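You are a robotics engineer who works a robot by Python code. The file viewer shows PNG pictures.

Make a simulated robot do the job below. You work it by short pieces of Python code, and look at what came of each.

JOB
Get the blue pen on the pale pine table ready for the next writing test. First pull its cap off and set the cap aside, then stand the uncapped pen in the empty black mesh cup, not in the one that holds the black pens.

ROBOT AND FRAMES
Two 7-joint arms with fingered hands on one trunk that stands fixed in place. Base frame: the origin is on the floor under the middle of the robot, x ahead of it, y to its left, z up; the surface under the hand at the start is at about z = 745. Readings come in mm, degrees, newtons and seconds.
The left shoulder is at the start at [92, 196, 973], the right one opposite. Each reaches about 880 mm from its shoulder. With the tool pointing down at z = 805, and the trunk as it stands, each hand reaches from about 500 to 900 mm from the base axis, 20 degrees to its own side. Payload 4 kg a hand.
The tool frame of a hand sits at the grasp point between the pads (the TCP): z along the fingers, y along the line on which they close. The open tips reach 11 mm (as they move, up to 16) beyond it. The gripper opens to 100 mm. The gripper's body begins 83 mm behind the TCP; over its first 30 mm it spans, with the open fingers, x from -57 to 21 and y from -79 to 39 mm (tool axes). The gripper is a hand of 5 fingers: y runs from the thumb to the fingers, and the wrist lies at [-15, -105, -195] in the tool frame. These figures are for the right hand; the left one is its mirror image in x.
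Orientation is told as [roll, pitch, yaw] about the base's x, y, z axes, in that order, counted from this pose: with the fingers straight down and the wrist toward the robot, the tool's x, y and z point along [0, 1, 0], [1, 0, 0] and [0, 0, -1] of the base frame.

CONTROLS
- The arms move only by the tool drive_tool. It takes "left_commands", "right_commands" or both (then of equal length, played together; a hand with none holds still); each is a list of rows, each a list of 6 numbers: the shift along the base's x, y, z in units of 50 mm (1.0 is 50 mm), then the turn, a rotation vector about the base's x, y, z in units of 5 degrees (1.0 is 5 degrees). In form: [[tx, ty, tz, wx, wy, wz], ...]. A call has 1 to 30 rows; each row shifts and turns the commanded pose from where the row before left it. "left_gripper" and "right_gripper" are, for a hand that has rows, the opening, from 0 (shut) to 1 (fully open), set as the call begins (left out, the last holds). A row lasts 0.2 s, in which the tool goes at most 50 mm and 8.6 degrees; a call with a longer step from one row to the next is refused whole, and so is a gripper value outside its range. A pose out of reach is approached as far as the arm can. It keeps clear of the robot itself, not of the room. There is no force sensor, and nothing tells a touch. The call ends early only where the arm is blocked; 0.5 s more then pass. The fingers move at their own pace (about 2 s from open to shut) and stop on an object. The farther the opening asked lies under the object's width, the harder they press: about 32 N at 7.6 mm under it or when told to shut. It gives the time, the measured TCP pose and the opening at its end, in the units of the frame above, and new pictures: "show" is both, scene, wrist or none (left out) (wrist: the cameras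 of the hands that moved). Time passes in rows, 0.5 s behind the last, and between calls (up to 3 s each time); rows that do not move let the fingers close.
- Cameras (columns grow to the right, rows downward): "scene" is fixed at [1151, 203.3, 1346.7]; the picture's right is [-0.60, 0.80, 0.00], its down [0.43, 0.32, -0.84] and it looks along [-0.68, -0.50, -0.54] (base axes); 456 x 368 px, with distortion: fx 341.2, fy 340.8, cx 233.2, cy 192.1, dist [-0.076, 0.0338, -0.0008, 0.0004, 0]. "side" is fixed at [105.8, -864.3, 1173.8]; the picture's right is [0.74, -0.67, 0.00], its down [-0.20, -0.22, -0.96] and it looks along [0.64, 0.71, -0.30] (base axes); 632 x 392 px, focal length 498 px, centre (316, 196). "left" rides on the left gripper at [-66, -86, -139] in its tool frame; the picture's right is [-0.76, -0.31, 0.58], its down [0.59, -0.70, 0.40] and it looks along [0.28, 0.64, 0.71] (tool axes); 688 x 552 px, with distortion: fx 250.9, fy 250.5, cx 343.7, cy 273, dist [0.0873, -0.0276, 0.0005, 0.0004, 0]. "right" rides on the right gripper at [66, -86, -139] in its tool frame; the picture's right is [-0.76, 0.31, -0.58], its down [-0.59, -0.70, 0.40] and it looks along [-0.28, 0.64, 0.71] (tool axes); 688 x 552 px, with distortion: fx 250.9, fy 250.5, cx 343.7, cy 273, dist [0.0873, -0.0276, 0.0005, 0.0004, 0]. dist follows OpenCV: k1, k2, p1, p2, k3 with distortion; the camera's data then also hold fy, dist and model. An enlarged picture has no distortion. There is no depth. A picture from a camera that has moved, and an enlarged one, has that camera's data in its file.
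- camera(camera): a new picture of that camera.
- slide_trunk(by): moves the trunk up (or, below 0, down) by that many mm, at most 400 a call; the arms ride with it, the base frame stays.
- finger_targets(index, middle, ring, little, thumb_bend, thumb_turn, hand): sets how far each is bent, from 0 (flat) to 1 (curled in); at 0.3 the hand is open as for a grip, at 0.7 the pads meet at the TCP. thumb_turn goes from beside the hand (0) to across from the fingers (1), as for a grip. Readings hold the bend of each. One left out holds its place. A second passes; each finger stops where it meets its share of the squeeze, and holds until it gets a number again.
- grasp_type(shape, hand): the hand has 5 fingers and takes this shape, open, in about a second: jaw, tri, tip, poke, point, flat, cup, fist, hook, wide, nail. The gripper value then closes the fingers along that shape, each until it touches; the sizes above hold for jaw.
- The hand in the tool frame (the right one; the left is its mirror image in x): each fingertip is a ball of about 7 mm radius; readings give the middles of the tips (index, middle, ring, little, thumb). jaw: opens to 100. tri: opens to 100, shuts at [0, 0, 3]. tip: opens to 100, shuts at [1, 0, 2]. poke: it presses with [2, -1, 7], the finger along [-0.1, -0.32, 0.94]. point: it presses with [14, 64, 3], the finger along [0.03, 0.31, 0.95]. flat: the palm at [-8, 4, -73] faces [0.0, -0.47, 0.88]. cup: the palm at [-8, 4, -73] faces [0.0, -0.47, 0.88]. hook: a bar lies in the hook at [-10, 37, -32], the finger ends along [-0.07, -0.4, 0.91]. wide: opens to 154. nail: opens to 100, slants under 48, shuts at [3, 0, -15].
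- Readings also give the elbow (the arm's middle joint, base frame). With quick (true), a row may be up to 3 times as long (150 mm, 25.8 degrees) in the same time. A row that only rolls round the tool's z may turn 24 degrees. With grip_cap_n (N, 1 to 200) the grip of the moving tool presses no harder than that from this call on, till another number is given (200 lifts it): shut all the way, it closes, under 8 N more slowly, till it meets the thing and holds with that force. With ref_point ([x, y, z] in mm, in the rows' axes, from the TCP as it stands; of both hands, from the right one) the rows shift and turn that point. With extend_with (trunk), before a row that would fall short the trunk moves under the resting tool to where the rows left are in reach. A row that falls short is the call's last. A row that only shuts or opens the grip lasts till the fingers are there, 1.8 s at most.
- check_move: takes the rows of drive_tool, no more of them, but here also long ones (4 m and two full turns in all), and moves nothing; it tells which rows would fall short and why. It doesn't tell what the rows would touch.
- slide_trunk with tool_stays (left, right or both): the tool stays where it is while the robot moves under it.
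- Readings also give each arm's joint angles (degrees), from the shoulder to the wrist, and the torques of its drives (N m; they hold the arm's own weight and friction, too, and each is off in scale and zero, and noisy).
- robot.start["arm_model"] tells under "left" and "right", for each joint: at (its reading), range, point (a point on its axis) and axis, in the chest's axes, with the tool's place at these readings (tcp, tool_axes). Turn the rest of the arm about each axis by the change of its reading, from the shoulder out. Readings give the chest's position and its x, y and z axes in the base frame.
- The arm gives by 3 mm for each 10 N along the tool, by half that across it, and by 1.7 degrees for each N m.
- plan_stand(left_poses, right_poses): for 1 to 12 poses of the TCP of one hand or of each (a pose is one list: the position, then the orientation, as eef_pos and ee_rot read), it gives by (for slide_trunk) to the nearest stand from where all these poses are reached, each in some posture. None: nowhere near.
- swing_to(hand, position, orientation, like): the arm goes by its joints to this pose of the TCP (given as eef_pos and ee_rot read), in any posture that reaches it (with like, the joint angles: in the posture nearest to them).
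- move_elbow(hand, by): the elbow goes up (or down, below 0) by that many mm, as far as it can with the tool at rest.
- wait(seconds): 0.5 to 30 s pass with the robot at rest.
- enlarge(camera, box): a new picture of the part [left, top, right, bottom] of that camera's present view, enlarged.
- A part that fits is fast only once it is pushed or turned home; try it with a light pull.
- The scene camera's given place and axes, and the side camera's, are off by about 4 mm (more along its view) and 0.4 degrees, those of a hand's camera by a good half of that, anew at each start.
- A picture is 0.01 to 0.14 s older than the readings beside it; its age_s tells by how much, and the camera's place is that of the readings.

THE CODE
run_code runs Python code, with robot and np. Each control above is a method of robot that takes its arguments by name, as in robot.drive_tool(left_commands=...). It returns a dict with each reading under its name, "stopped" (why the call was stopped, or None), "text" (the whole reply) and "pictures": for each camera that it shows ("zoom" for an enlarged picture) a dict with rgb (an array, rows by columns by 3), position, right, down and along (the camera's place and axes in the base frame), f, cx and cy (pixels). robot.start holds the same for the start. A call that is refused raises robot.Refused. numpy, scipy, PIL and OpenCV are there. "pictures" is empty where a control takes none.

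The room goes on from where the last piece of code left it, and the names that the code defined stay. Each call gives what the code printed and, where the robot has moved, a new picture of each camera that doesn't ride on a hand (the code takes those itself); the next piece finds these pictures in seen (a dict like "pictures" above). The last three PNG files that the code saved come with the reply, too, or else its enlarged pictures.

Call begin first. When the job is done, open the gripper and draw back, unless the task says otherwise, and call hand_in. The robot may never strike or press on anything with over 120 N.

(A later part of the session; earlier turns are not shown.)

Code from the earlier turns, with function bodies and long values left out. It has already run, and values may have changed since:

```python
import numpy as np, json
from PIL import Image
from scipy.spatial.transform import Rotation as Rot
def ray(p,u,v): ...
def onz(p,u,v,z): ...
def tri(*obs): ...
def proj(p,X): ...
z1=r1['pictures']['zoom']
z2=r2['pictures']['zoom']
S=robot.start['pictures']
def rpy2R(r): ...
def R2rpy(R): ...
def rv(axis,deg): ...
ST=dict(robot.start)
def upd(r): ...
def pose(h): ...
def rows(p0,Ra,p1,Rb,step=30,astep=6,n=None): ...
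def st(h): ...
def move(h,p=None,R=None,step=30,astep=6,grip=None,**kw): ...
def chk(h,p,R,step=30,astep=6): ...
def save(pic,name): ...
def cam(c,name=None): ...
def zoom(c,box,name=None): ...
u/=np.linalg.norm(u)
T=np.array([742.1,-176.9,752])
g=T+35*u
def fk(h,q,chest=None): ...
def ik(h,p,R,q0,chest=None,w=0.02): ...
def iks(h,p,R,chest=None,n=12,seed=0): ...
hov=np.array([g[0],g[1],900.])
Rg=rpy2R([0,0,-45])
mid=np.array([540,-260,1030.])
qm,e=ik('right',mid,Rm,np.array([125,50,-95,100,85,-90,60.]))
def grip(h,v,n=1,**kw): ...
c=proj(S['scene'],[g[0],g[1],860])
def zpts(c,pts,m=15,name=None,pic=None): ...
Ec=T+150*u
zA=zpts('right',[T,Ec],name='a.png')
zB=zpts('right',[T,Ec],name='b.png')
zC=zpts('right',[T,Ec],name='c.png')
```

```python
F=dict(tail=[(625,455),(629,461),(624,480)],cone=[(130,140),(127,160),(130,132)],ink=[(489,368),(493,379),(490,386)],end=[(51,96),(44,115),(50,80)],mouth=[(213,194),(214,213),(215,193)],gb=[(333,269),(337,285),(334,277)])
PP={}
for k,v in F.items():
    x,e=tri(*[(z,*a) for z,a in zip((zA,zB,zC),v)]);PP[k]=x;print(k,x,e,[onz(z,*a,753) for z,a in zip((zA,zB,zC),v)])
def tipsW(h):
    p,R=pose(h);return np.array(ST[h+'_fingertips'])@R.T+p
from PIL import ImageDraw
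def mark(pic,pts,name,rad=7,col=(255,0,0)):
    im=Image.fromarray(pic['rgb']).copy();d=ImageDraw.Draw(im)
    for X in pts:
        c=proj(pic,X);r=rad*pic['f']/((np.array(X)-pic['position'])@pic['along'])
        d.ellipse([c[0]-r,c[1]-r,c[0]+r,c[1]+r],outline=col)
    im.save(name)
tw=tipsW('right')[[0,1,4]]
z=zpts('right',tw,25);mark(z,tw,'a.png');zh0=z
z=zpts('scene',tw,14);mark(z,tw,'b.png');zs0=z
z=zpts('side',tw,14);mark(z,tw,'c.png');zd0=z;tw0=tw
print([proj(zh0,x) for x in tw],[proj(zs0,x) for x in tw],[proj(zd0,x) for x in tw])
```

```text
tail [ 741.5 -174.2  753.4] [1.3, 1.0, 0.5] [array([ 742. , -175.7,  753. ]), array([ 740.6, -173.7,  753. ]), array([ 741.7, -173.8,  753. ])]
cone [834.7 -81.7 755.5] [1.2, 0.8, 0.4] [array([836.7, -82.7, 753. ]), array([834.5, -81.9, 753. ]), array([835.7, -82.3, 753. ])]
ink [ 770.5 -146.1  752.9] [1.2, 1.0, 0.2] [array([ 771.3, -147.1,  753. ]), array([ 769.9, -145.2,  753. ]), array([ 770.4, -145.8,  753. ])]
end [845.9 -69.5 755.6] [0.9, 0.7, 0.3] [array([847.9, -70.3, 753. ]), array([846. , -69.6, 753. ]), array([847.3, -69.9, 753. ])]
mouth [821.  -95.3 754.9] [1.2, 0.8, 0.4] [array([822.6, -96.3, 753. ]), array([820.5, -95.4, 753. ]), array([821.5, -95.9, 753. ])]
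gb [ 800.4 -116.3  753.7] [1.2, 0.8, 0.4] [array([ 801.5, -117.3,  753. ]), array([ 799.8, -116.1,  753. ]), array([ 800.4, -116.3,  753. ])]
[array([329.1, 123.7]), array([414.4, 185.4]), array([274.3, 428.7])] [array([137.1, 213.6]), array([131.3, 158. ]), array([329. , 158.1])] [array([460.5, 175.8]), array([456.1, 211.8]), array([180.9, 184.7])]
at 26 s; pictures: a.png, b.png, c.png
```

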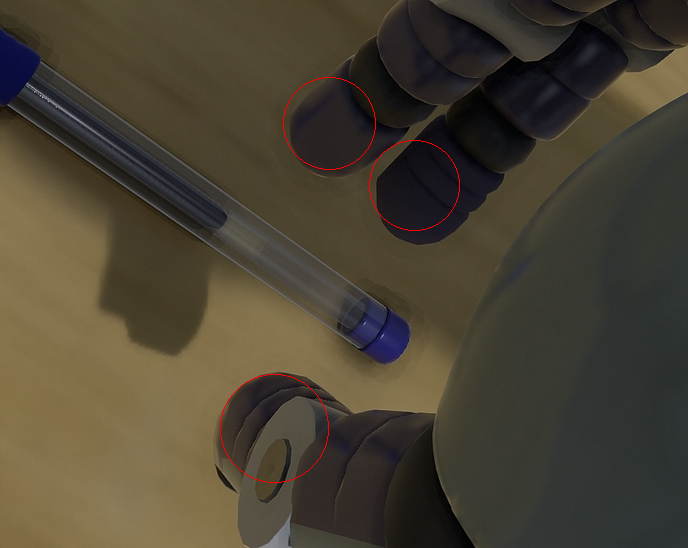

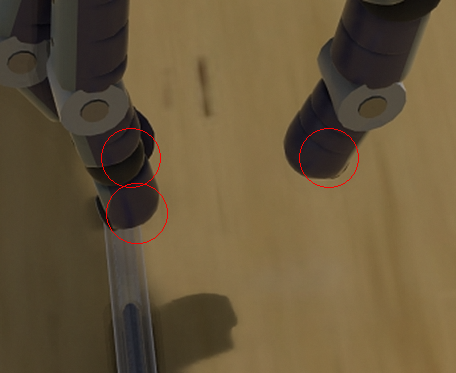

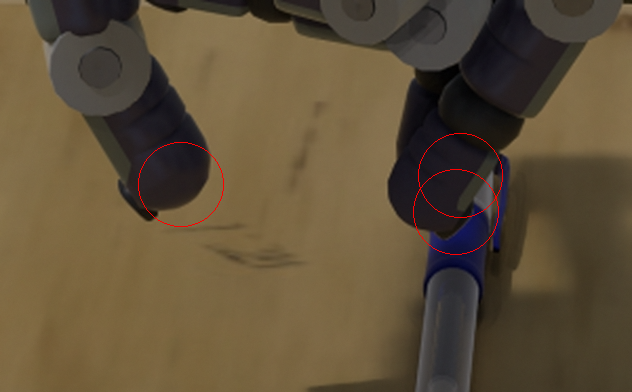

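```python
def offs(z,X,du,dv):
    d=(X-z['position'])@z['along']; return -(z['right']*du+z['down']*dv)*d/z['f']
OFF={'scene':offs(zs0,tw0.mean(0),-8,-10),'side':offs(zd0,tw0.mean(0),-18,-19)}
pC0,RC0=pose('right')
OFFH={'right':RC0.T@offs(zh0,tw0.mean(0),4,9),'left':np.zeros(3)}
print(OFF,OFFH)
def cor(p,c,R=None):
    q=dict(p)
    q['position']=p['position']+(OFF[c] if c in OFF else (R if R is not None else pose(c)[1])@OFFH[c]); return q
z1c,z2c=cor(z1,'scene'),cor(z2,'side')
print('fixed tail',tri((z1c,209,57),(z2c,292,296)),'end',tri((z1c,235,313),(z2c,312,101)),'gb',tri((z1c,223,192),(z2c,304,180)))
for k,v in F.items():
    ob=[(cor(z,'right',Rg),*a) for z,a in zip((zA,zB,zC),v)]
    x,e=tri(*ob);PP[k]=x;print(k,x,e,np.mean([onz(*o,751.5) for o in ob],0))
```

```text
{'scene': array([-0.1,  2.3, -2. ]), 'side': array([ 1.6, -2.7, -3. ])} {'right': array([ 1.2,  0.7, -0.2]), 'left': array([0., 0., 0.])}
fixed tail (array([ 742.8, -177.1,  751.2]), [0.4, 0.4]) end (array([849.1, -71.2, 753.6]), [0.6, 0.6]) gb (array([ 803.2, -116.8,  752.2]), [0.4, 0.4])
tail [ 742.9 -173.8  753.6] [1.3, 1.0, 0.5] [ 742.6 -175.3  751.5]
cone [836.1 -81.4 755.6] [1.2, 0.8, 0.4] [837.6 -82.4 751.5]
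ink [ 771.9 -145.8  753.1] [1.2, 1.0, 0.2] [ 772.  -146.6  751.5]
end [847.3 -69.2 755.8] [0.9, 0.7, 0.3] [849.1 -69.9 751.5]
mouth [822.3 -95.  755.1] [1.2, 0.8, 0.4] [823.4 -96.  751.5]
gb [ 801.8 -115.9  753.9] [1.2, 0.8, 0.4] [ 802.3 -116.9  751.5]
at 26 s; pictures: none, as the robot has not moved
```

```python
T=np.array([742.7,-176.0,752]);Ec=np.array([849.0,-70.4,753.]);u=(Ec-T);u[2]=0;u/=np.linalg.norm(u)
g=T+32*u
Rg=rpy2R([0,0,-45.2])
def go(h,p,R=None,tol=0.8,it=2,**kw):
    if R is None:R=pose(h)[1]
    r=move(h,p,R,**kw)
    for i in range(it):
        p1,R1=pose(h)
        if r.get('stopped'):break
        if np.linalg.norm(p1-p)<tol and np.linalg.norm(Rot.from_matrix(R@R1.T).as_rotvec(degrees=True))<0.6:break
        r=move(h,p,R)
    return r
go('right',[g[0],g[1],790],Rg);
go('right',[g[0],g[1],772],Rg,grip=0.24);st('right');print(g)
tw=tipsW('right')[[0,1,4]];print(tw)
za=zpts('right',list(tw)+[T],20,'a.png')
zb=zpts('scene',list(tw)+[T,T+70*u],12,'b.png')
zc=zpts('side',list(tw)+[T],14,'c.png')
```

```text
right pos [ 765.1 -153.6  771.3] rot [ -0.3   0.  -45.1] open 22.2 tri 
  q [107.0, 18.8, -97.9, 61.5, 58.7, -84.9, 90.4] elbow [428.4, -277.9, 988.1] 
  tips [[7.9, 17.9, 4.3], [-8.1, 17.5, 2.7], [-22.2, -17.2, -41.7], [-32.8, -15.8, -49.2], [0.6, -15.1, 2.7]] bend [0.62, 0.62, 0.94, 0.96, 0.62, 1.0] 
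  tq [23.32, 0.04, 6.48, -0.43, -0.81, -0.08, -0.03]
[ 765.4 -153.4  752. ]
[[ 783.3 -160.7  767. ]
 [ 771.7 -171.7  768.6]
 [ 754.9 -142.5  768.6]]
at 29 s; pictures: scene, side, a.png, b.png, c.png
```

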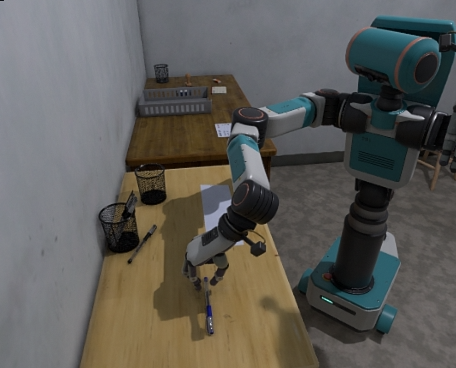

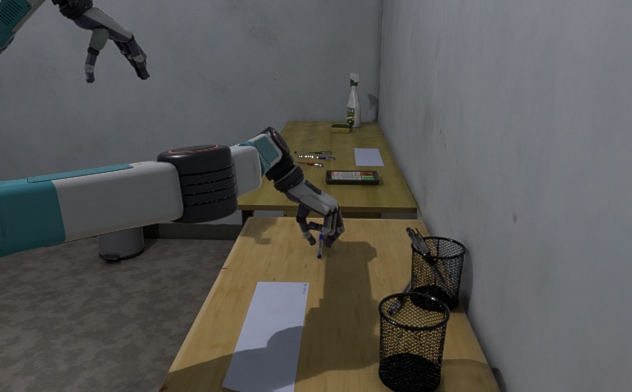

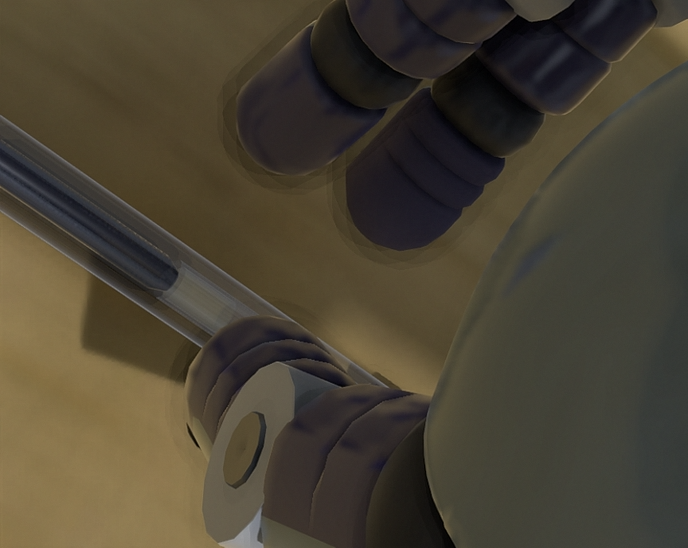

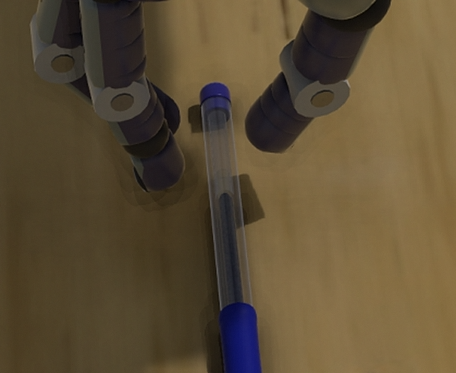

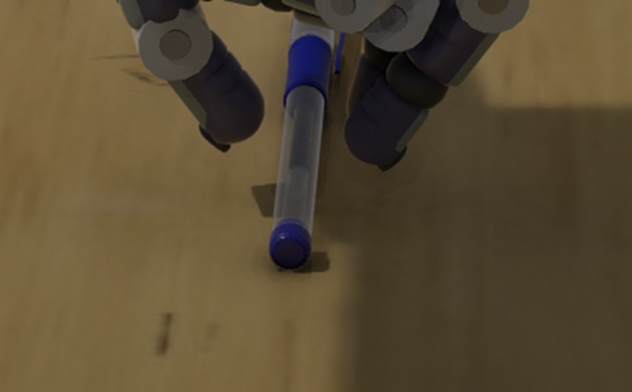

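```python
def rel(h,d,w=(0,0,0),n=1,**kw):
    row=list(map(float,np.r_[np.array(d)/50/n,np.array(w)/5/n]))
    return upd(robot.drive_tool(**{h+'_commands':[row]*n},**kw))
def brief(h): print(np.array(ST[h+'_eef_pos']),np.array(ST[h+'_ee_rot']),ST[h+'_opening'],ST[h+'_joint torques'])
zprev=ST['right_eef_pos'][2]
for dz in (6,2,2,2):
    rel('right',[0,0,-dz]);brief('right')
tw=tipsW('right')[[0,1,4]];print(tw)
za=zpts('right',list(tw),20,'a.png')
zb=zpts('scene',list(tw)+[T,T+70*u],12,'b.png')
zc=zpts('side',list(tw)+[T],14,'c.png')
```

```text
[ 765.9 -152.9  767. ] [ -0.3   0.  -45.1] 23.9 [23.29, -0.36, 6.45, -0.57, -0.8, 0.01, -0.04]
[ 766.7 -153.2  764.1] [ -0.3   0.  -45.1] 23.9 [22.74, -0.06, 6.49, -0.48, -0.78, -0.01, -0.05]
[ 765.7 -152.3  762.8] [ -0.3   0.  -45. ] 23.9 [22.12, -0.75, 6.19, -0.83, -0.8, 0.07, -0.04]
[ 765.3 -153.3  761.5] [ -0.4  -0.1 -45. ] 23.9 [22.76, -0.39, 6.49, -0.77, -0.8, -0.09, -0.04]
[[ 785.4 -160.4  756.6]
 [ 773.  -171.9  758. ]
 [ 751.8 -138.8  758.2]]
at 31 s; pictures: scene, side, a.png, b.png, c.png
```

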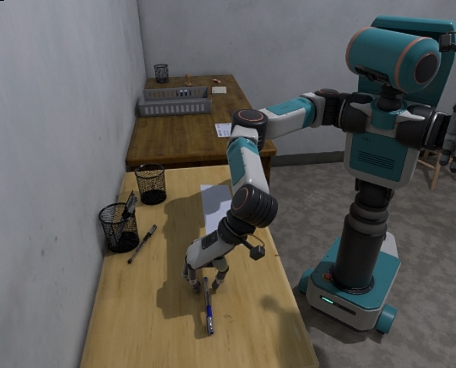

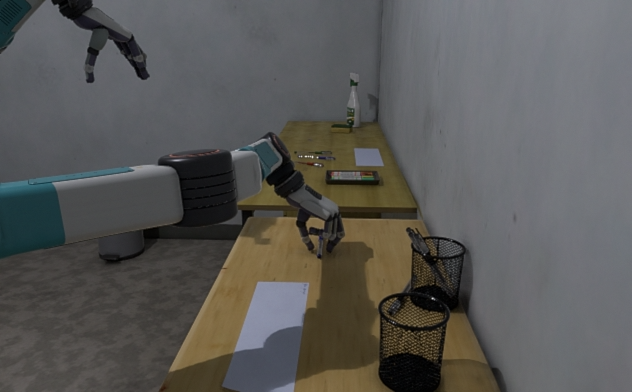

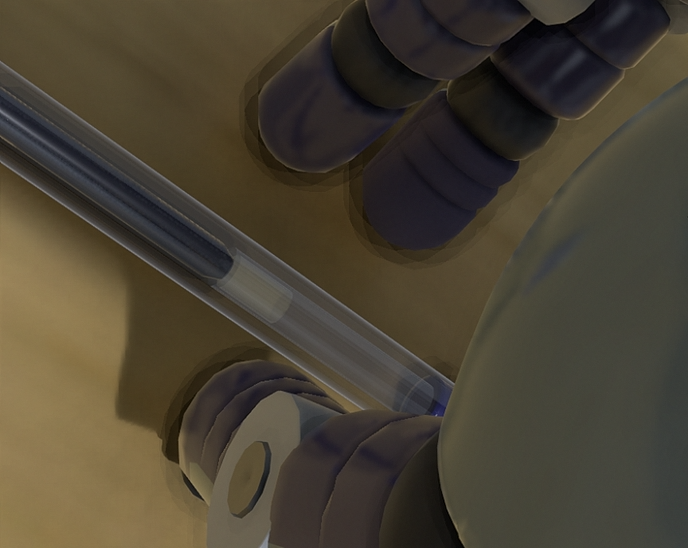

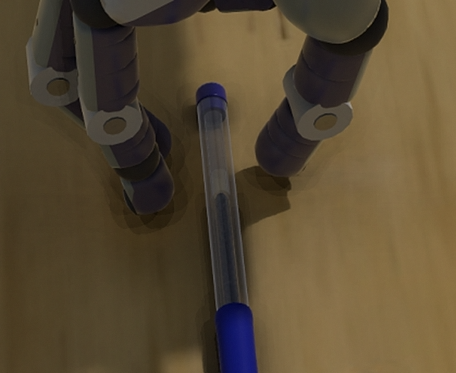

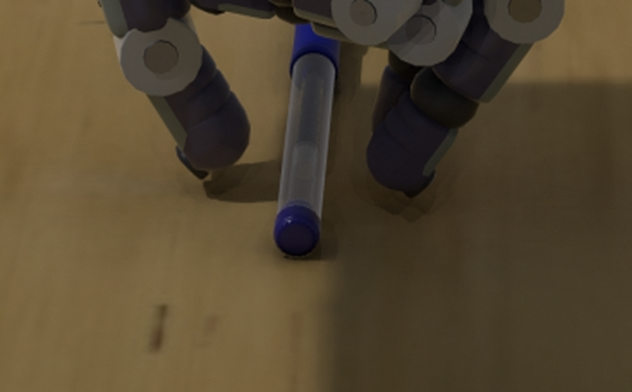

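```python
for dz in (1,1,1):
    rel('right',[0,0,-dz]);brief('right')
    if ST['right_joint torques'][0]<20.5:break
tw=tipsW('right')[[0,1,4]];print(tw)
zb=zpts('scene',list(tw)+[T,T+70*u],12,'b.png')
zc=zpts('side',list(tw)+[T],14,'c.png')
```

```text
[ 767.5 -152.9  759.3] [ -0.4  -0.1 -45. ] 23.9 [22.65, -0.56, 6.55, -0.75, -0.73, 0.02, -0.11]
[ 766.7 -153.1  759.5] [ -0.4  -0.1 -45. ] 23.9 [22.84, -0.49, 6.41, -0.58, -0.77, 0.03, -0.09]
[ 767.3 -152.5  756.6] [ -0.4  -0.1 -45. ] 23.9 [22.13, -0.57, 6.37, -0.77, -0.6, 0.08, -0.08]
[[ 787.4 -159.6  751.7]
 [ 775.  -171.1  753.1]
 [ 753.8 -138.   753.3]]
at 33 s; pictures: scene, side, b.png, c.png
```

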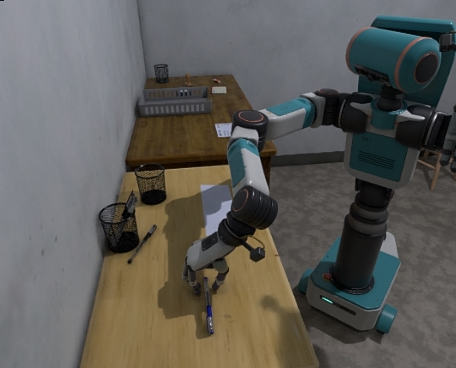

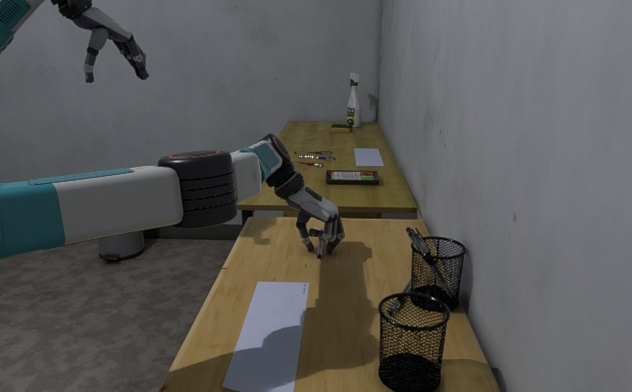

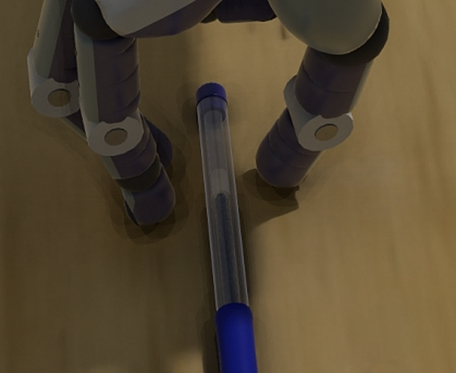

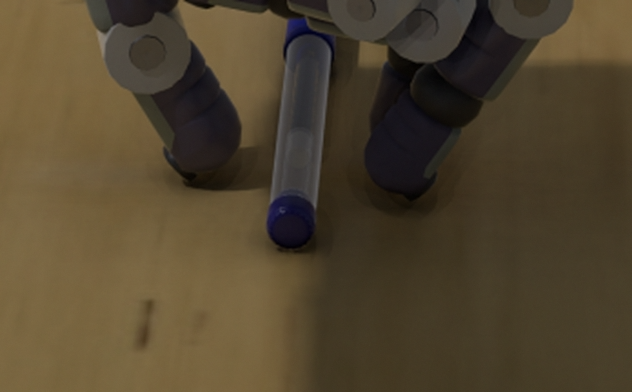

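```python
rel('right',[0,0,-1]);brief('right')
r=grip('right',0.0,grip_cap_n=8);st('right')
r=upd(robot.wait(seconds=1));brief('right')
tw=tipsW('right')[[0,1,4]];print(tw)
za=zpts('right',list(tw),20,'a.png')
zb=zpts('scene',list(tw)+[T,T+70*u],12,'b.png')
zc=zpts('side',list(tw)+[T],14,'c.png')
```

```text
[ 766.3 -152.5  757.4] [ -0.4  -0.1 -45. ] 24.6 [21.97, -0.04, 6.16, -0.55, -0.54, -0.13, -0.1]
right pos [ 766.4 -153.3  756.2] rot [ -0.4  -0.1 -45. ] open 8.3 tri 
  q [106.4, 18.4, -99.6, 60.7, 59.2, -83.1, 91.2] elbow [427.3, -275.4, 985.2] 
  tips [[9.1, 12.6, 3.7], [-8.6, 7.6, 3.4], [-23.2, -16.1, -40.1], [-33.2, -16.3, -48.0], [0.1, -13.3, 2.0]] bend [0.67, 0.69, 0.93, 0.96, 0.67, 1.0] 
  tq [21.75, 0.39, 6.12, -0.43, -0.65, -0.02, -0.03]
[ 766.1 -153.3  755.9] [ -0.4  -0.2 -45. ] 5.2 [21.79, -1.28, 6.07, -0.17, -0.31, 0.04, -0.11]
[[ 781.4 -155.8  752.2]
 [ 763.8 -164.8  751.7]
 [ 760.  -145.7  753.6]]
at 36 s; pictures: scene, side, a.png, b.png, c.png
```

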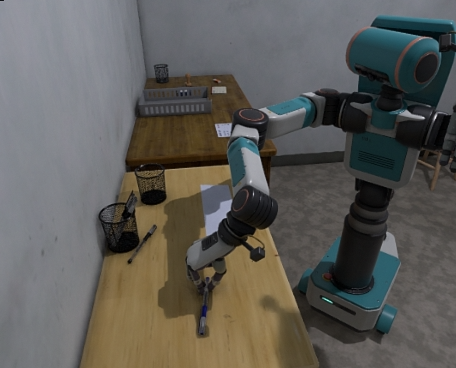

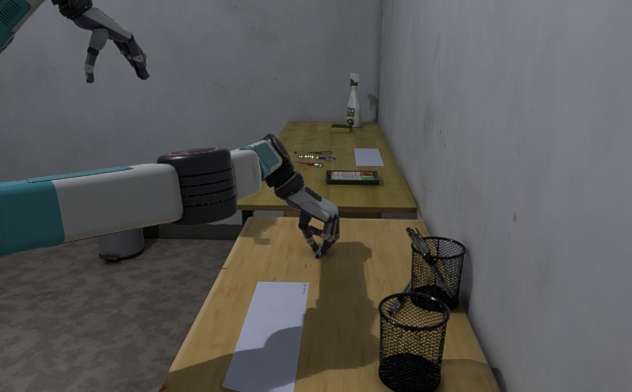

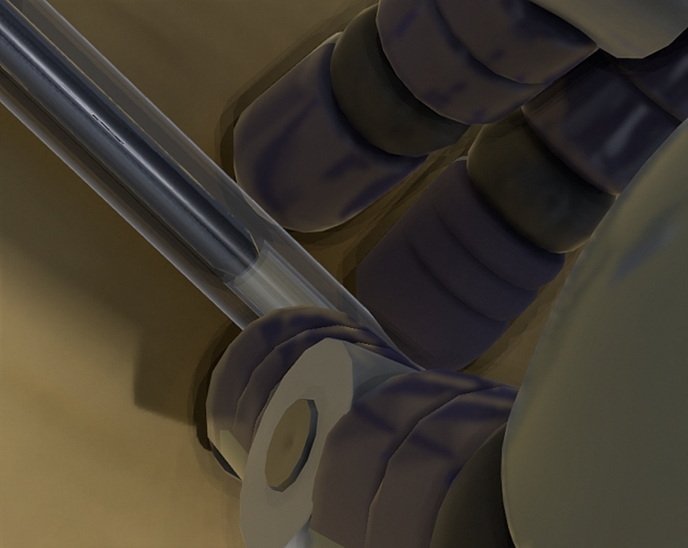

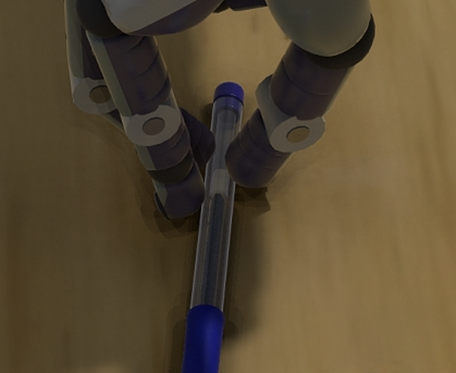

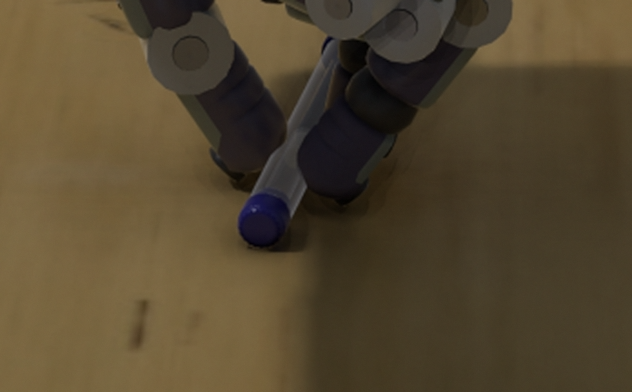

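```python
st('right')
rel('right',[0,0,3],n=2);st('right')
rel('right',[0,0,10],n=3);st('right')
tw=tipsW('right')[[0,1,4]];print(tw)
za=zpts('right',list(tw)+[Ec],25,'a.png')
zb=zpts('scene',list(tw)+[T,Ec],14,'b.png')
zc=zpts('side',list(tw)+[T,Ec],14,'c.png')
```

```text
right pos [ 766.1 -153.3  755.9] rot [ -0.4  -0.2 -45. ] open 5.2 tri 
  q [106.4, 18.4, -99.6, 60.8, 59.1, -83.2, 91.3] elbow [424.6, -274.2, 985.6] 
  tips [[9.1, 12.6, 3.7], [-9.7, 6.5, 4.3], [-22.8, -17.8, -47.6], [-32.7, -18.4, -55.3], [1.1, -9.7, 2.3]] bend [0.66, 0.69, 0.97, 1.0, 0.67, 1.0] 
  tq [21.79, -1.28, 6.07, -0.17, -0.31, 0.04, -0.11]
right pos [ 766.4 -153.2  758.9] rot [ -0.4  -0.1 -45. ] open 2.8 tri 
  q [106.5, 18.4, -99.4, 60.5, 59.2, -83.2, 91.0] elbow [427.6, -272.8, 986.5] 
  tips [[8.1, 11.1, 2.6], [-9.0, 7.0, 4.3], [-22.8, -18.6, -50.0], [-32.3, -16.8, -56.5], [0.8, -9.4, 3.2]] bend [0.67, 0.7, 0.99, 1.0, 0.69, 1.0] 
  tq [23.03, 0.86, 6.45, -0.73, -0.84, 0.04, -0.12]
right pos [ 765.5 -153.   769. ] rot [ -0.4  -0.1 -45. ] open 5.5 tri 
  q [107.2, 18.7, -98.9, 61.2, 59.4, -84.2, 90.7] elbow [426.5, -276.3, 990.1] 
  tips [[7.5, 10.1, 3.1], [-8.4, 4.3, 4.4], [-22.8, -18.6, -50.0], [-32.3, -16.8, -56.5], [0.8, -9.4, 3.2]] bend [0.69, 0.7, 0.99, 1.0, 0.69, 1.0] 
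  tq [22.95, 0.19, 6.56, -0.72, -0.66, -0.12, -0.11]
[[ 777.9 -154.9  765.9]
 [ 762.6 -162.   764.7]
 [ 759.4 -145.8  765.8]]
at 38 s; pictures: scene, side, a.png, b.png, c.png
```

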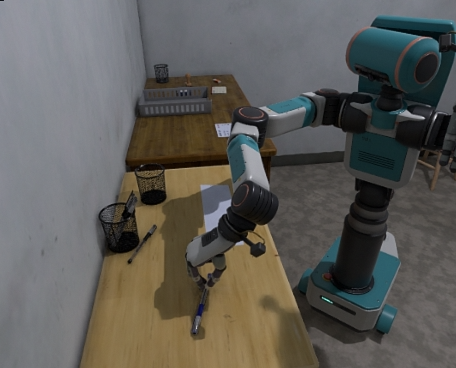

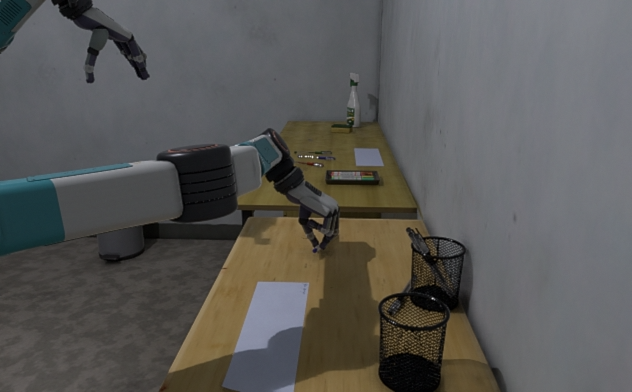

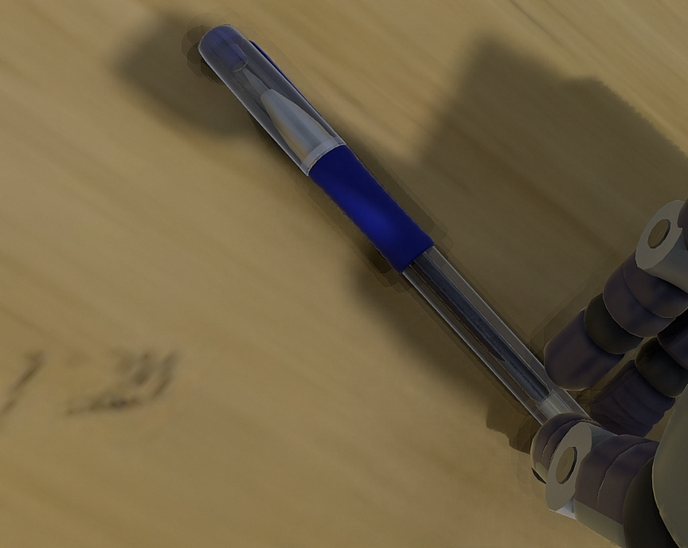

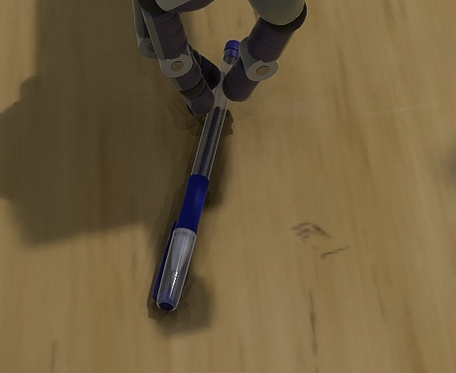

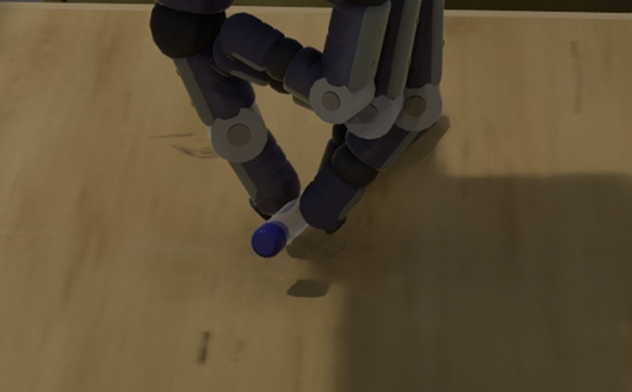

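```python
zaC,zbC,zcC=cor(za,'right'),cor(zb,'scene'),cor(zc,'side')
e1,er=tri((zaC,211,34),(zbC,166,302));print('end',e1,er)
t1,er=tri((zbC,232,47),(zcC,267,241));print('tail',t1,er)
p,R=pose('right');print(R.T@(e1-p),R.T@(t1-p),np.linalg.norm(e1-t1))
```

```text
end [869.3 -98.4 753.7] [0.6, 0.6]
tail [ 738.6 -168.4  762.3] [0.7, 0.7]
[112.1  34.7  14.6] [-29.8  -8.1   6.9] 148.49061458279868
at 38 s; pictures: none, as the robot has not moved
```

```python
rel('right',[0,0,-6],n=3);brief('right')
rel('right',[0,0,0],w=(0,0,18),n=6);brief('right')
rel('right',[0,0,-3],n=2);brief('right')
grip('right',0.22);st('right')
rel('right',[0,0,45],n=4);brief('right')
r=upd(robot.grasp_type(shape='nail',hand='right'));st('right')
grip('right',0.22);st('right')
tw=tipsW('right')[[0,4]];print(tw)
za=zpts('right',[T,Ec],25,'a.png')
zb=zpts('scene',list(tw)+[T,Ec],14,'b.png')
zc=zpts('side',list(tw)+[T,Ec],14,'c.png')
```

```text
[ 767.3 -154.2  762.9] [ -0.4  -0.1 -45. ] 0.0 [22.35, -0.72, 6.19, -0.35, -0.53, 0.0, -0.08]
[ 766.7 -151.9  763.4] [ -0.3  -0.2 -27.2] 0.0 [21.35, 0.29, 6.49, -0.45, -0.38, 0.03, -0.1]
[ 766.5 -152.2  763.3] [ -0.2  -0.5 -27.3] 0.0 [17.88, 0.43, 5.32, -0.42, -0.18, -0.15, -0.13]
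right pos [ 766.2 -153.3  759.9] rot [ -0.3  -0.2 -27.3] open 24.1 tri 
  q [106.1, 24.7, -97.7, 68.5, 57.8, -74.2, 77.6] elbow [415.8, -313.3, 983.9] 
  tips [[9.4, 18.5, 4.1], [-8.8, 17.8, 3.0], [-23.9, -16.7, -39.8], [-33.4, -16.3, -49.2], [-0.2, -18.7, 2.8]] bend [0.61, 0.61, 0.93, 0.96, 0.61, 1.0] 
  tq [22.72, -0.37, 7.35, -0.64, -0.68, 0.14, -0.07]
[ 766.7 -153.   804.5] [ -0.3  -0.2 -27.3] 23.3 [23.14, 0.31, 7.41, -0.45, -0.67, 0.05, -0.03]
right pos [ 766.2 -153.4  804.9] rot [ -0.3  -0.2 -27.3] open 98.6 nail 
  q [110.6, 24.8, -97.3, 68.7, 61.2, -77.0, 75.4] elbow [415.1, -312.7, 1008.3] 
  tips [[2.9, 54.7, -0.2], [-10.0, -9.2, -26.9], [-23.9, -16.7, -39.8], [-33.4, -16.3, -49.2], [-0.3, -57.3, 3.2]] bend [0.31, 0.88, 0.93, 0.96, 0.29, 0.99] 
  tq [22.31, -0.23, 7.28, -0.85, -0.69, 0.18, -0.08]
right pos [ 766.4 -154.   805. ] rot [ -0.3  -0.2 -27.3] open 23.4 nail 
  q [110.5, 24.8, -97.2, 68.7, 61.1, -77.0, 75.4] elbow [415.1, -312.7, 1008.3] 
  tips [[3.3, 18.2, -14.2], [-8.6, -12.4, -33.6], [-24.1, -16.3, -40.7], [-33.4, -16.3, -49.2], [2.2, -20.0, -15.1]] bend [0.72, 0.91, 0.94, 0.96, 0.48, 1.0] 
  tq [22.49, -0.79, 7.25, -0.88, -0.67, 0.15, -0.08]
[[ 784.1 -159.3  819.2]
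 [ 749.6 -142.8  820. ]]
at 47 s; pictures: scene, side, a.png, b.png, c.png
```

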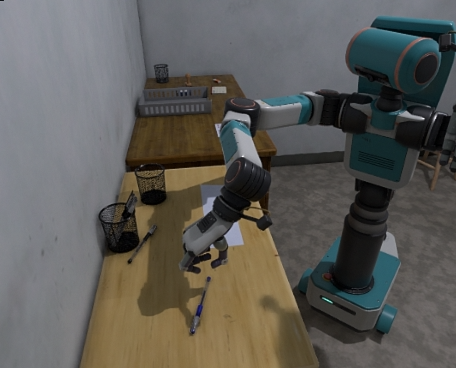

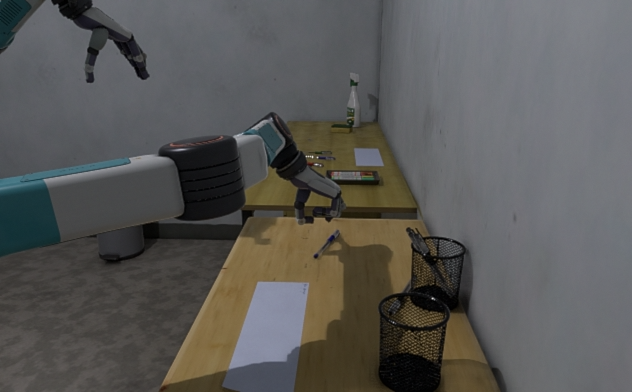

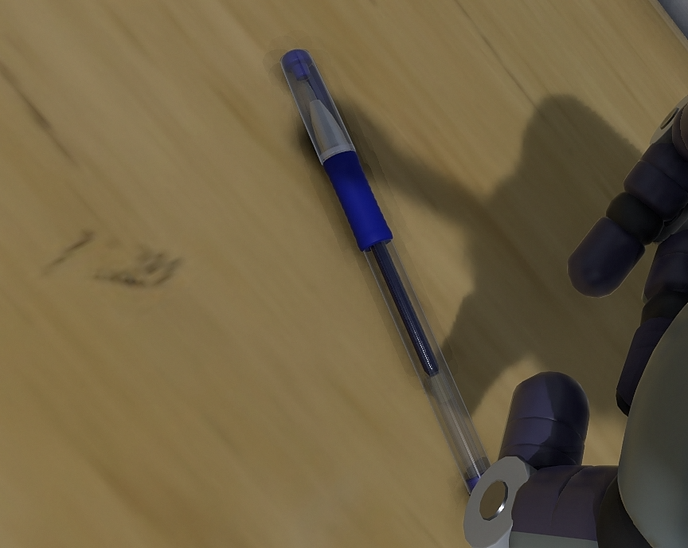

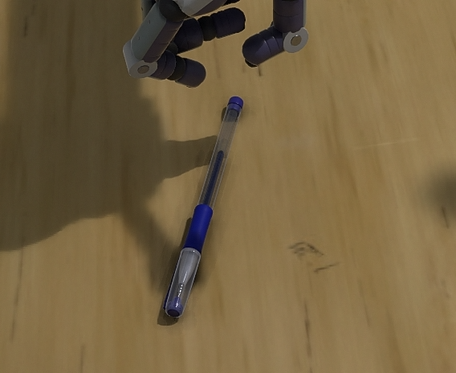

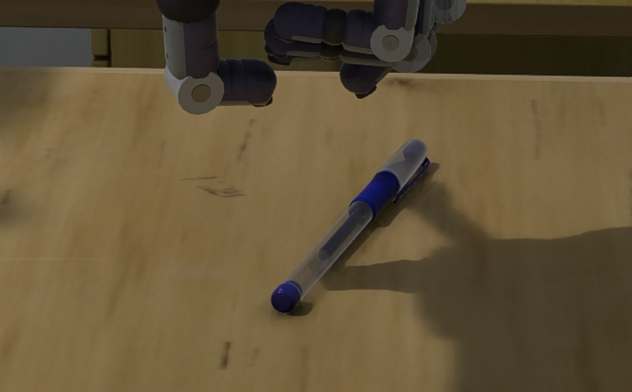

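```python
zaC,zbC,zcC=cor(za,'right'),cor(zb,'scene'),cor(zc,'side')
e1,er=tri((zaC,293,54),(zbC,174,312),(zcC,416,147));print('end',e1,er)
t1,er=tri((zbC,235,100),(zcC,285,298));print('tail',t1,er)
gb,er=tri((zaC,376,241),(zbC,204,212),(zcC,361,212));print('gb',gb,er)
mo,er=tri((zaC,339,157),(zbC,190,256),(zcC,388,180));print('mouth',mo,er)
T=t1.copy();Ec=e1.copy();u=Ec-T;u[2]=0;u/=np.linalg.norm(u);ang=np.degrees(np.arctan2(u[1],u[0]));print(ang)
Rg=rpy2R([0,0,ang-90])
for s in(40,55,70):
    gg=T+s*u
    print(s,gg,chk('right',[gg[0],gg[1],742],Rg))
    print(robot.plan_stand(right_poses=[[gg[0],gg[1],742,0,0,ang-90]])['text'])
```

```text
end [ 870.8 -101.3  752.4] [0.5, 0.5, 0.3]
tail [ 738.6 -171.3  751.3] [0.3, 0.3]
gb [ 812.7 -131.5  750.6] [0.2, 0.5, 0.4]
mouth [ 839.2 -118.2  751.5] [1.0, 0.8, 0.8]
27.90360195421339
40 [ 774.  -152.5  751.3] every row is in reach
right fingertips at the last pose, as now bent (base frame): [[785.0, -166.0, 756.0], [761.0, -146.0, 775.0], [746.0, -149.0, 783.0], [738.0, -153.0, 791.0], [767.0, -133.0, 757.0]]
by: -100.0
55 [ 787.2 -145.5  751.3] every row is in reach
right fingertips at the last pose, as now bent (base frame): [[799.0, -159.0, 756.0], [774.0, -138.0, 775.0], [759.0, -142.0, 783.0], [751.0, -146.0, 791.0], [780.0, -126.0, 757.0]]
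by: -100.0
70 [ 800.5 -138.5  751.3] every row is in reach
right fingertips at the last pose, as now bent (base frame): [[812.0, -152.0, 756.0], [787.0, -131.0, 775.0], [772.0, -135.0, 783.0], [764.0, -139.0, 791.0], [793.0, -119.0, 757.0]]
by: -100.0
at 47 s; pictures: scene, side
```

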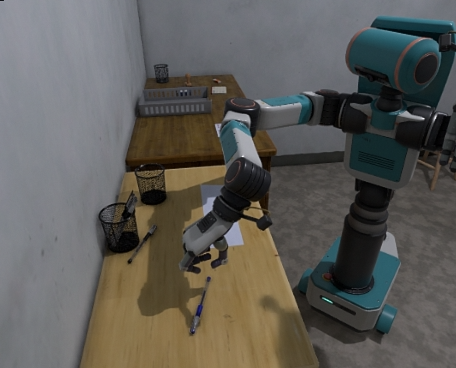

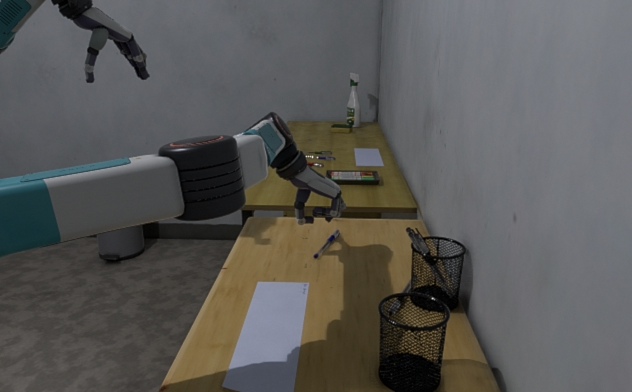

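```python
gp=T+66*u
g=gp-Rg@np.array([2.8,-0.6,0])
go('right',[g[0],g[1],775],Rg,grip=0.2)
go('right',[g[0],g[1],750],Rg);st('right');print(g)
tw=tipsW('right')[[0,4]];print(tw,tw.mean(0),gp)
za=zpts('right',list(tw),30,'a.png')
zb=zpts('scene',list(tw)+[T,Ec],10,'b.png')
zc=zpts('side',list(tw)+[T],14,'c.png')
```

```text
right pos [ 796.7 -142.9  750.3] rot [  0.3   0.  -62.3] open 20.5 nail 
  q [102.9, 0.6, -95.9, 27.0, 57.8, -85.9, 91.3] elbow [437.3, -169.4, 964.1] 
  tips [[2.4, 17.3, -14.3], [-9.8, -12.2, -31.9], [-24.0, -16.9, -41.3], [-33.5, -15.0, -49.6], [1.9, -16.9, -15.5]] bend [0.72, 0.91, 0.94, 0.95, 0.48, 1.0] 
  tq [24.54, -0.71, 3.29, -0.45, -0.79, -0.11, -0.08]
[ 794.8 -142.2  751.3]
[[ 806.8 -157.1  764.6]
 [ 790.5 -127.1  765.8]] [ 798.6 -142.1  765.2] [ 797.  -140.4  751.3]
at 52 s; pictures: scene, side, a.png, b.png, c.png
```

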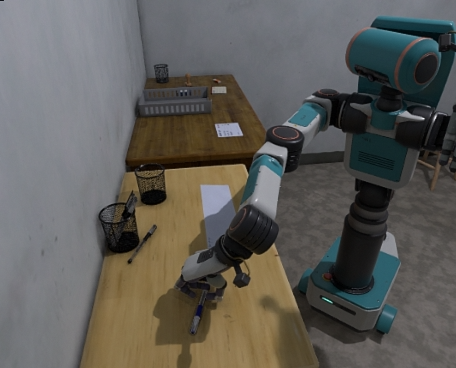

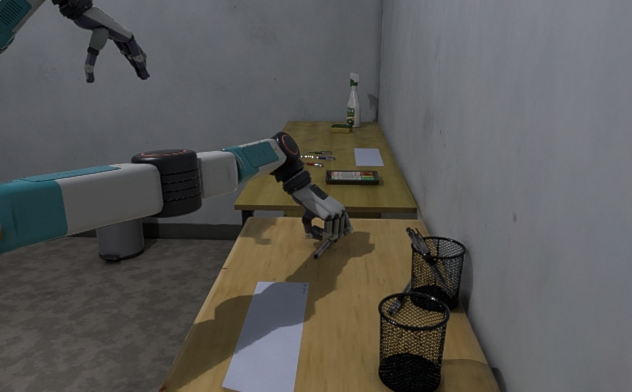

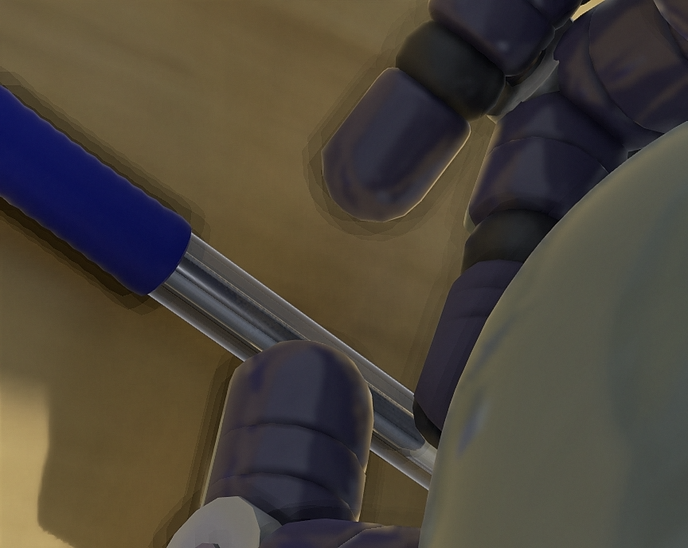

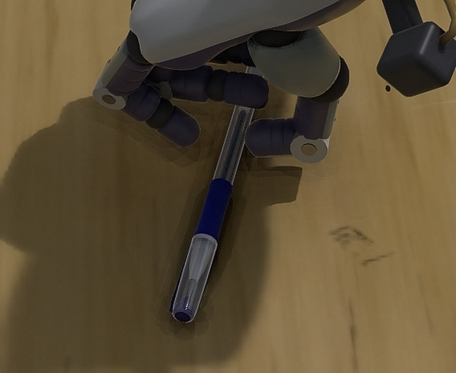

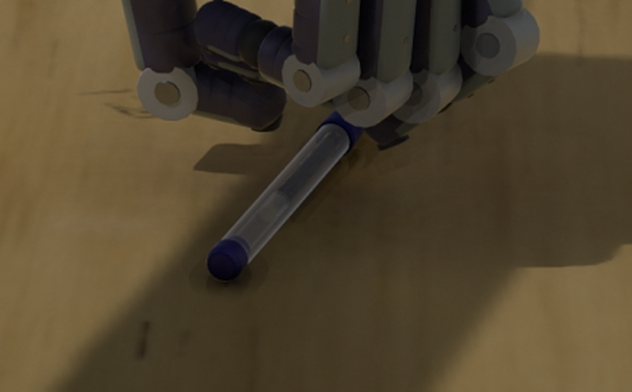

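```python
yv=Rg[:,1]
rel('right',-2*yv+np.array([0,0,-6]),n=2);brief('right')
for dz in (2,1.5,1):
    rel('right',[0,0,-dz]);brief('right')
    if ST['right_joint torques'][0]<22:break
tw=tipsW('right')[[0,4]];print(tw,tw.mean(0),gp)
za=zpts('right',list(tw),30,'a.png')
zb=zpts('scene',list(tw),20,'b.png')
zc=zpts('side',list(tw),20,'c.png')
```

```text
[ 794.2 -139.   744.6] [  0.3  -0.1 -62.2] 20.5 [24.01, 0.06, 3.07, -0.67, -0.73, -0.02, -0.09]
[ 794.8 -140.9  743.8] [  0.4   0.1 -62.5] 20.5 [24.3, -0.5, 3.45, -0.56, -0.78, 0.01, -0.11]
[ 796.6 -141.2  742. ] [  0.4   0.1 -62.3] 20.5 [23.87, -0.67, 3.19, -0.56, -0.71, 0.04, -0.1]
[ 796.  -139.7  740.9] [  0.4   0.1 -62.3] 20.5 [23.91, -0.39, 2.95, -0.58, -0.76, 0.01, -0.09]
[[ 806.1 -154.   755.2]
 [ 789.7 -123.9  756.4]] [ 797.9 -138.9  755.8] [ 797.  -140.4  751.3]
at 55 s; pictures: scene, side, a.png, b.png, c.png
```

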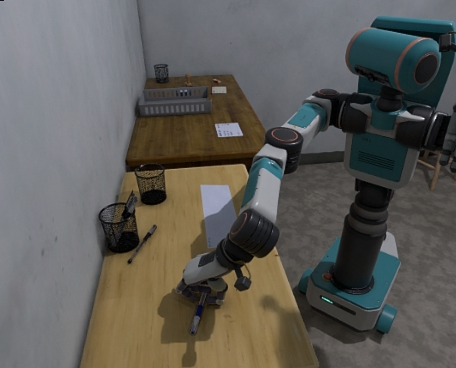

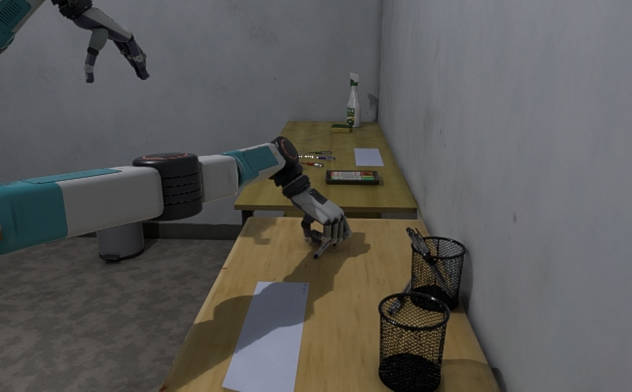

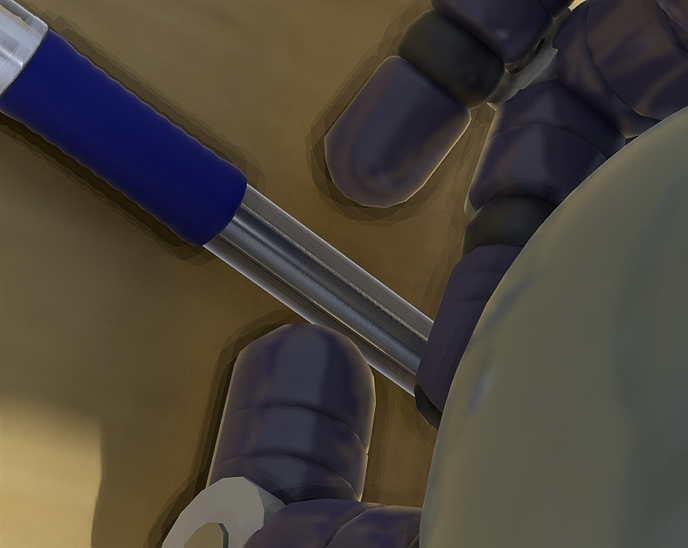

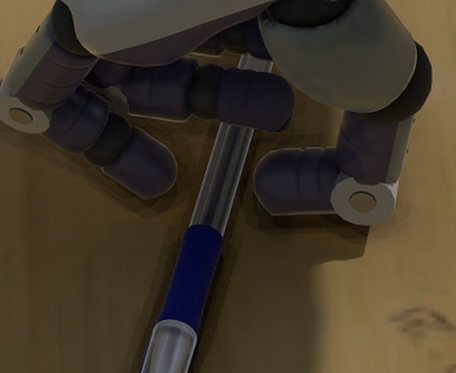

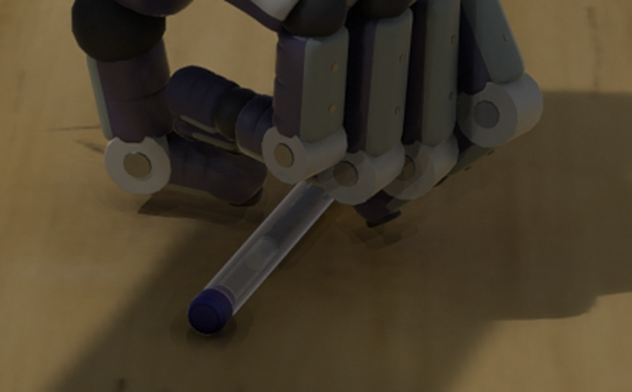

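```python
for dz in (1,1,1,1):
    rel('right',[0,0,-dz]);brief('right')
    if ST['right_joint torques'][0]<22.5:break
tw=tipsW('right')[[0,4]];print(tw,tw.mean(0),gp)
zb=zpts('scene',list(tw),20,'b.png')
zc=zpts('side',list(tw),20,'c.png')
```

```text
[ 795.  -142.2  740.7] [  0.4   0.  -62.4] 20.5 [24.16, 0.34, 3.1, -0.41, -0.69, -0.04, -0.1]
[ 796.9 -140.2  739.6] [  0.3   0.1 -62.3] 20.6 [23.33, -0.23, 2.92, 0.09, -0.65, 0.01, -0.05]
[ 797.1 -140.3  739.3] [  0.3   0.  -62.3] 19.9 [23.24, 0.43, 2.82, -0.14, -0.64, 0.0, -0.05]
[ 795.2 -140.4  739.6] [  0.5  -0.1 -62.2] 20.5 [21.75, -0.01, 2.87, 0.0, -0.27, -0.33, -0.12]
[[ 805.7 -153.9  754.3]
 [ 788.9 -124.6  755.1]] [ 797.3 -139.3  754.7] [ 797.  -140.4  751.3]
at 58 s; pictures: scene, side, b.png, c.png
```

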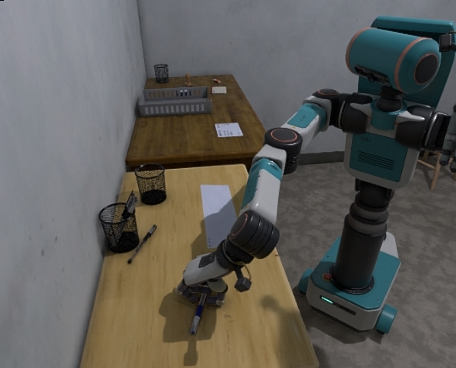

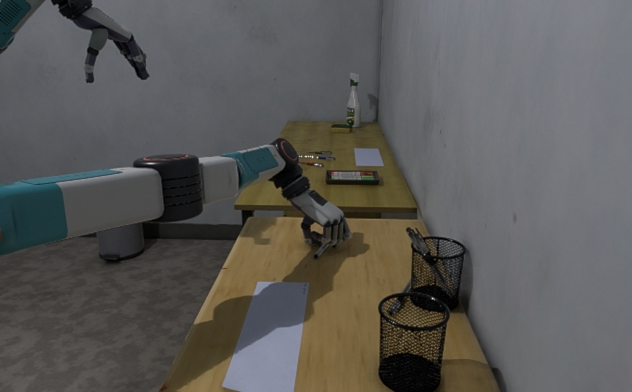

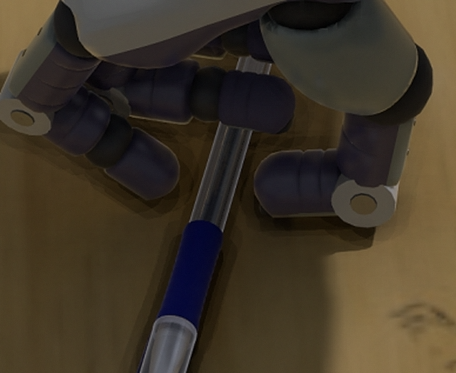

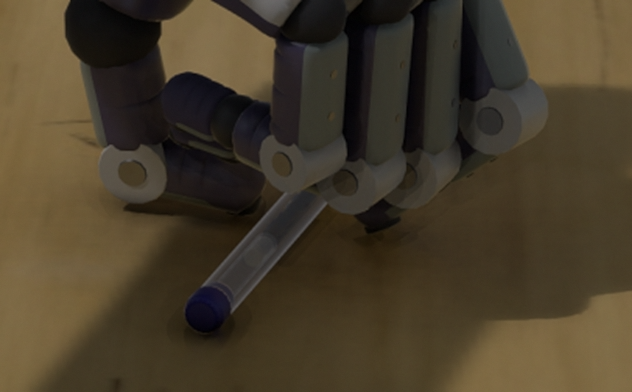

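```python
grip('right',0.0,grip_cap_n=5);st('right')
rel('right',[0,0,16],n=2);st('right')
tw=tipsW('right')[[0,4]];print(tw)
za=zpts('right',list(tw)+[Ec+[0,0,14]],30,'a.png')
zb=zpts('scene',list(tw)+[T+[0,0,14],Ec],10,'b.png')
zc=zpts('side',list(tw)+[T,Ec],14,'c.png')
```

```text
right pos [ 794.4 -140.1  736.4] rot [  0.5   0.2 -62.4] open 4.8 nail 
  q [101.6, 0.4, -95.7, 26.8, 57.0, -85.1, 92.0] elbow [433.4, -167.7, 957.2] 
  tips [[5.7, 8.1, -16.4], [-9.8, -13.7, -34.1], [-24.0, -17.1, -43.3], [-32.7, -15.9, -51.1], [2.8, -10.6, -16.1]] bend [0.77, 0.92, 0.95, 0.97, 0.47, 1.0] 
  tq [23.66, 0.07, 2.93, -0.05, -0.69, 0.12, -0.04]
right pos [ 795.3 -140.9  753.8] rot [  0.5   0.1 -62.4] open 0.2 nail 
  q [103.0, 0.9, -95.1, 28.0, 57.0, -86.6, 91.7] elbow [435.9, -169.9, 965.4] 
  tips [[4.7, 5.2, -17.4], [-8.9, -16.0, -43.7], [-23.3, -19.4, -51.4], [-32.7, -18.3, -58.8], [2.8, -7.3, -17.1]] bend [0.79, 0.99, 1.0, 1.0, 0.48, 1.0] 
  tq [23.52, -0.24, 3.29, -0.63, -0.74, -0.06, -0.08]
[[ 801.8 -143.4  771.2]
 [ 794.3 -133.2  770.9]]
at 61 s; pictures: scene, side, a.png, b.png, c.png
```

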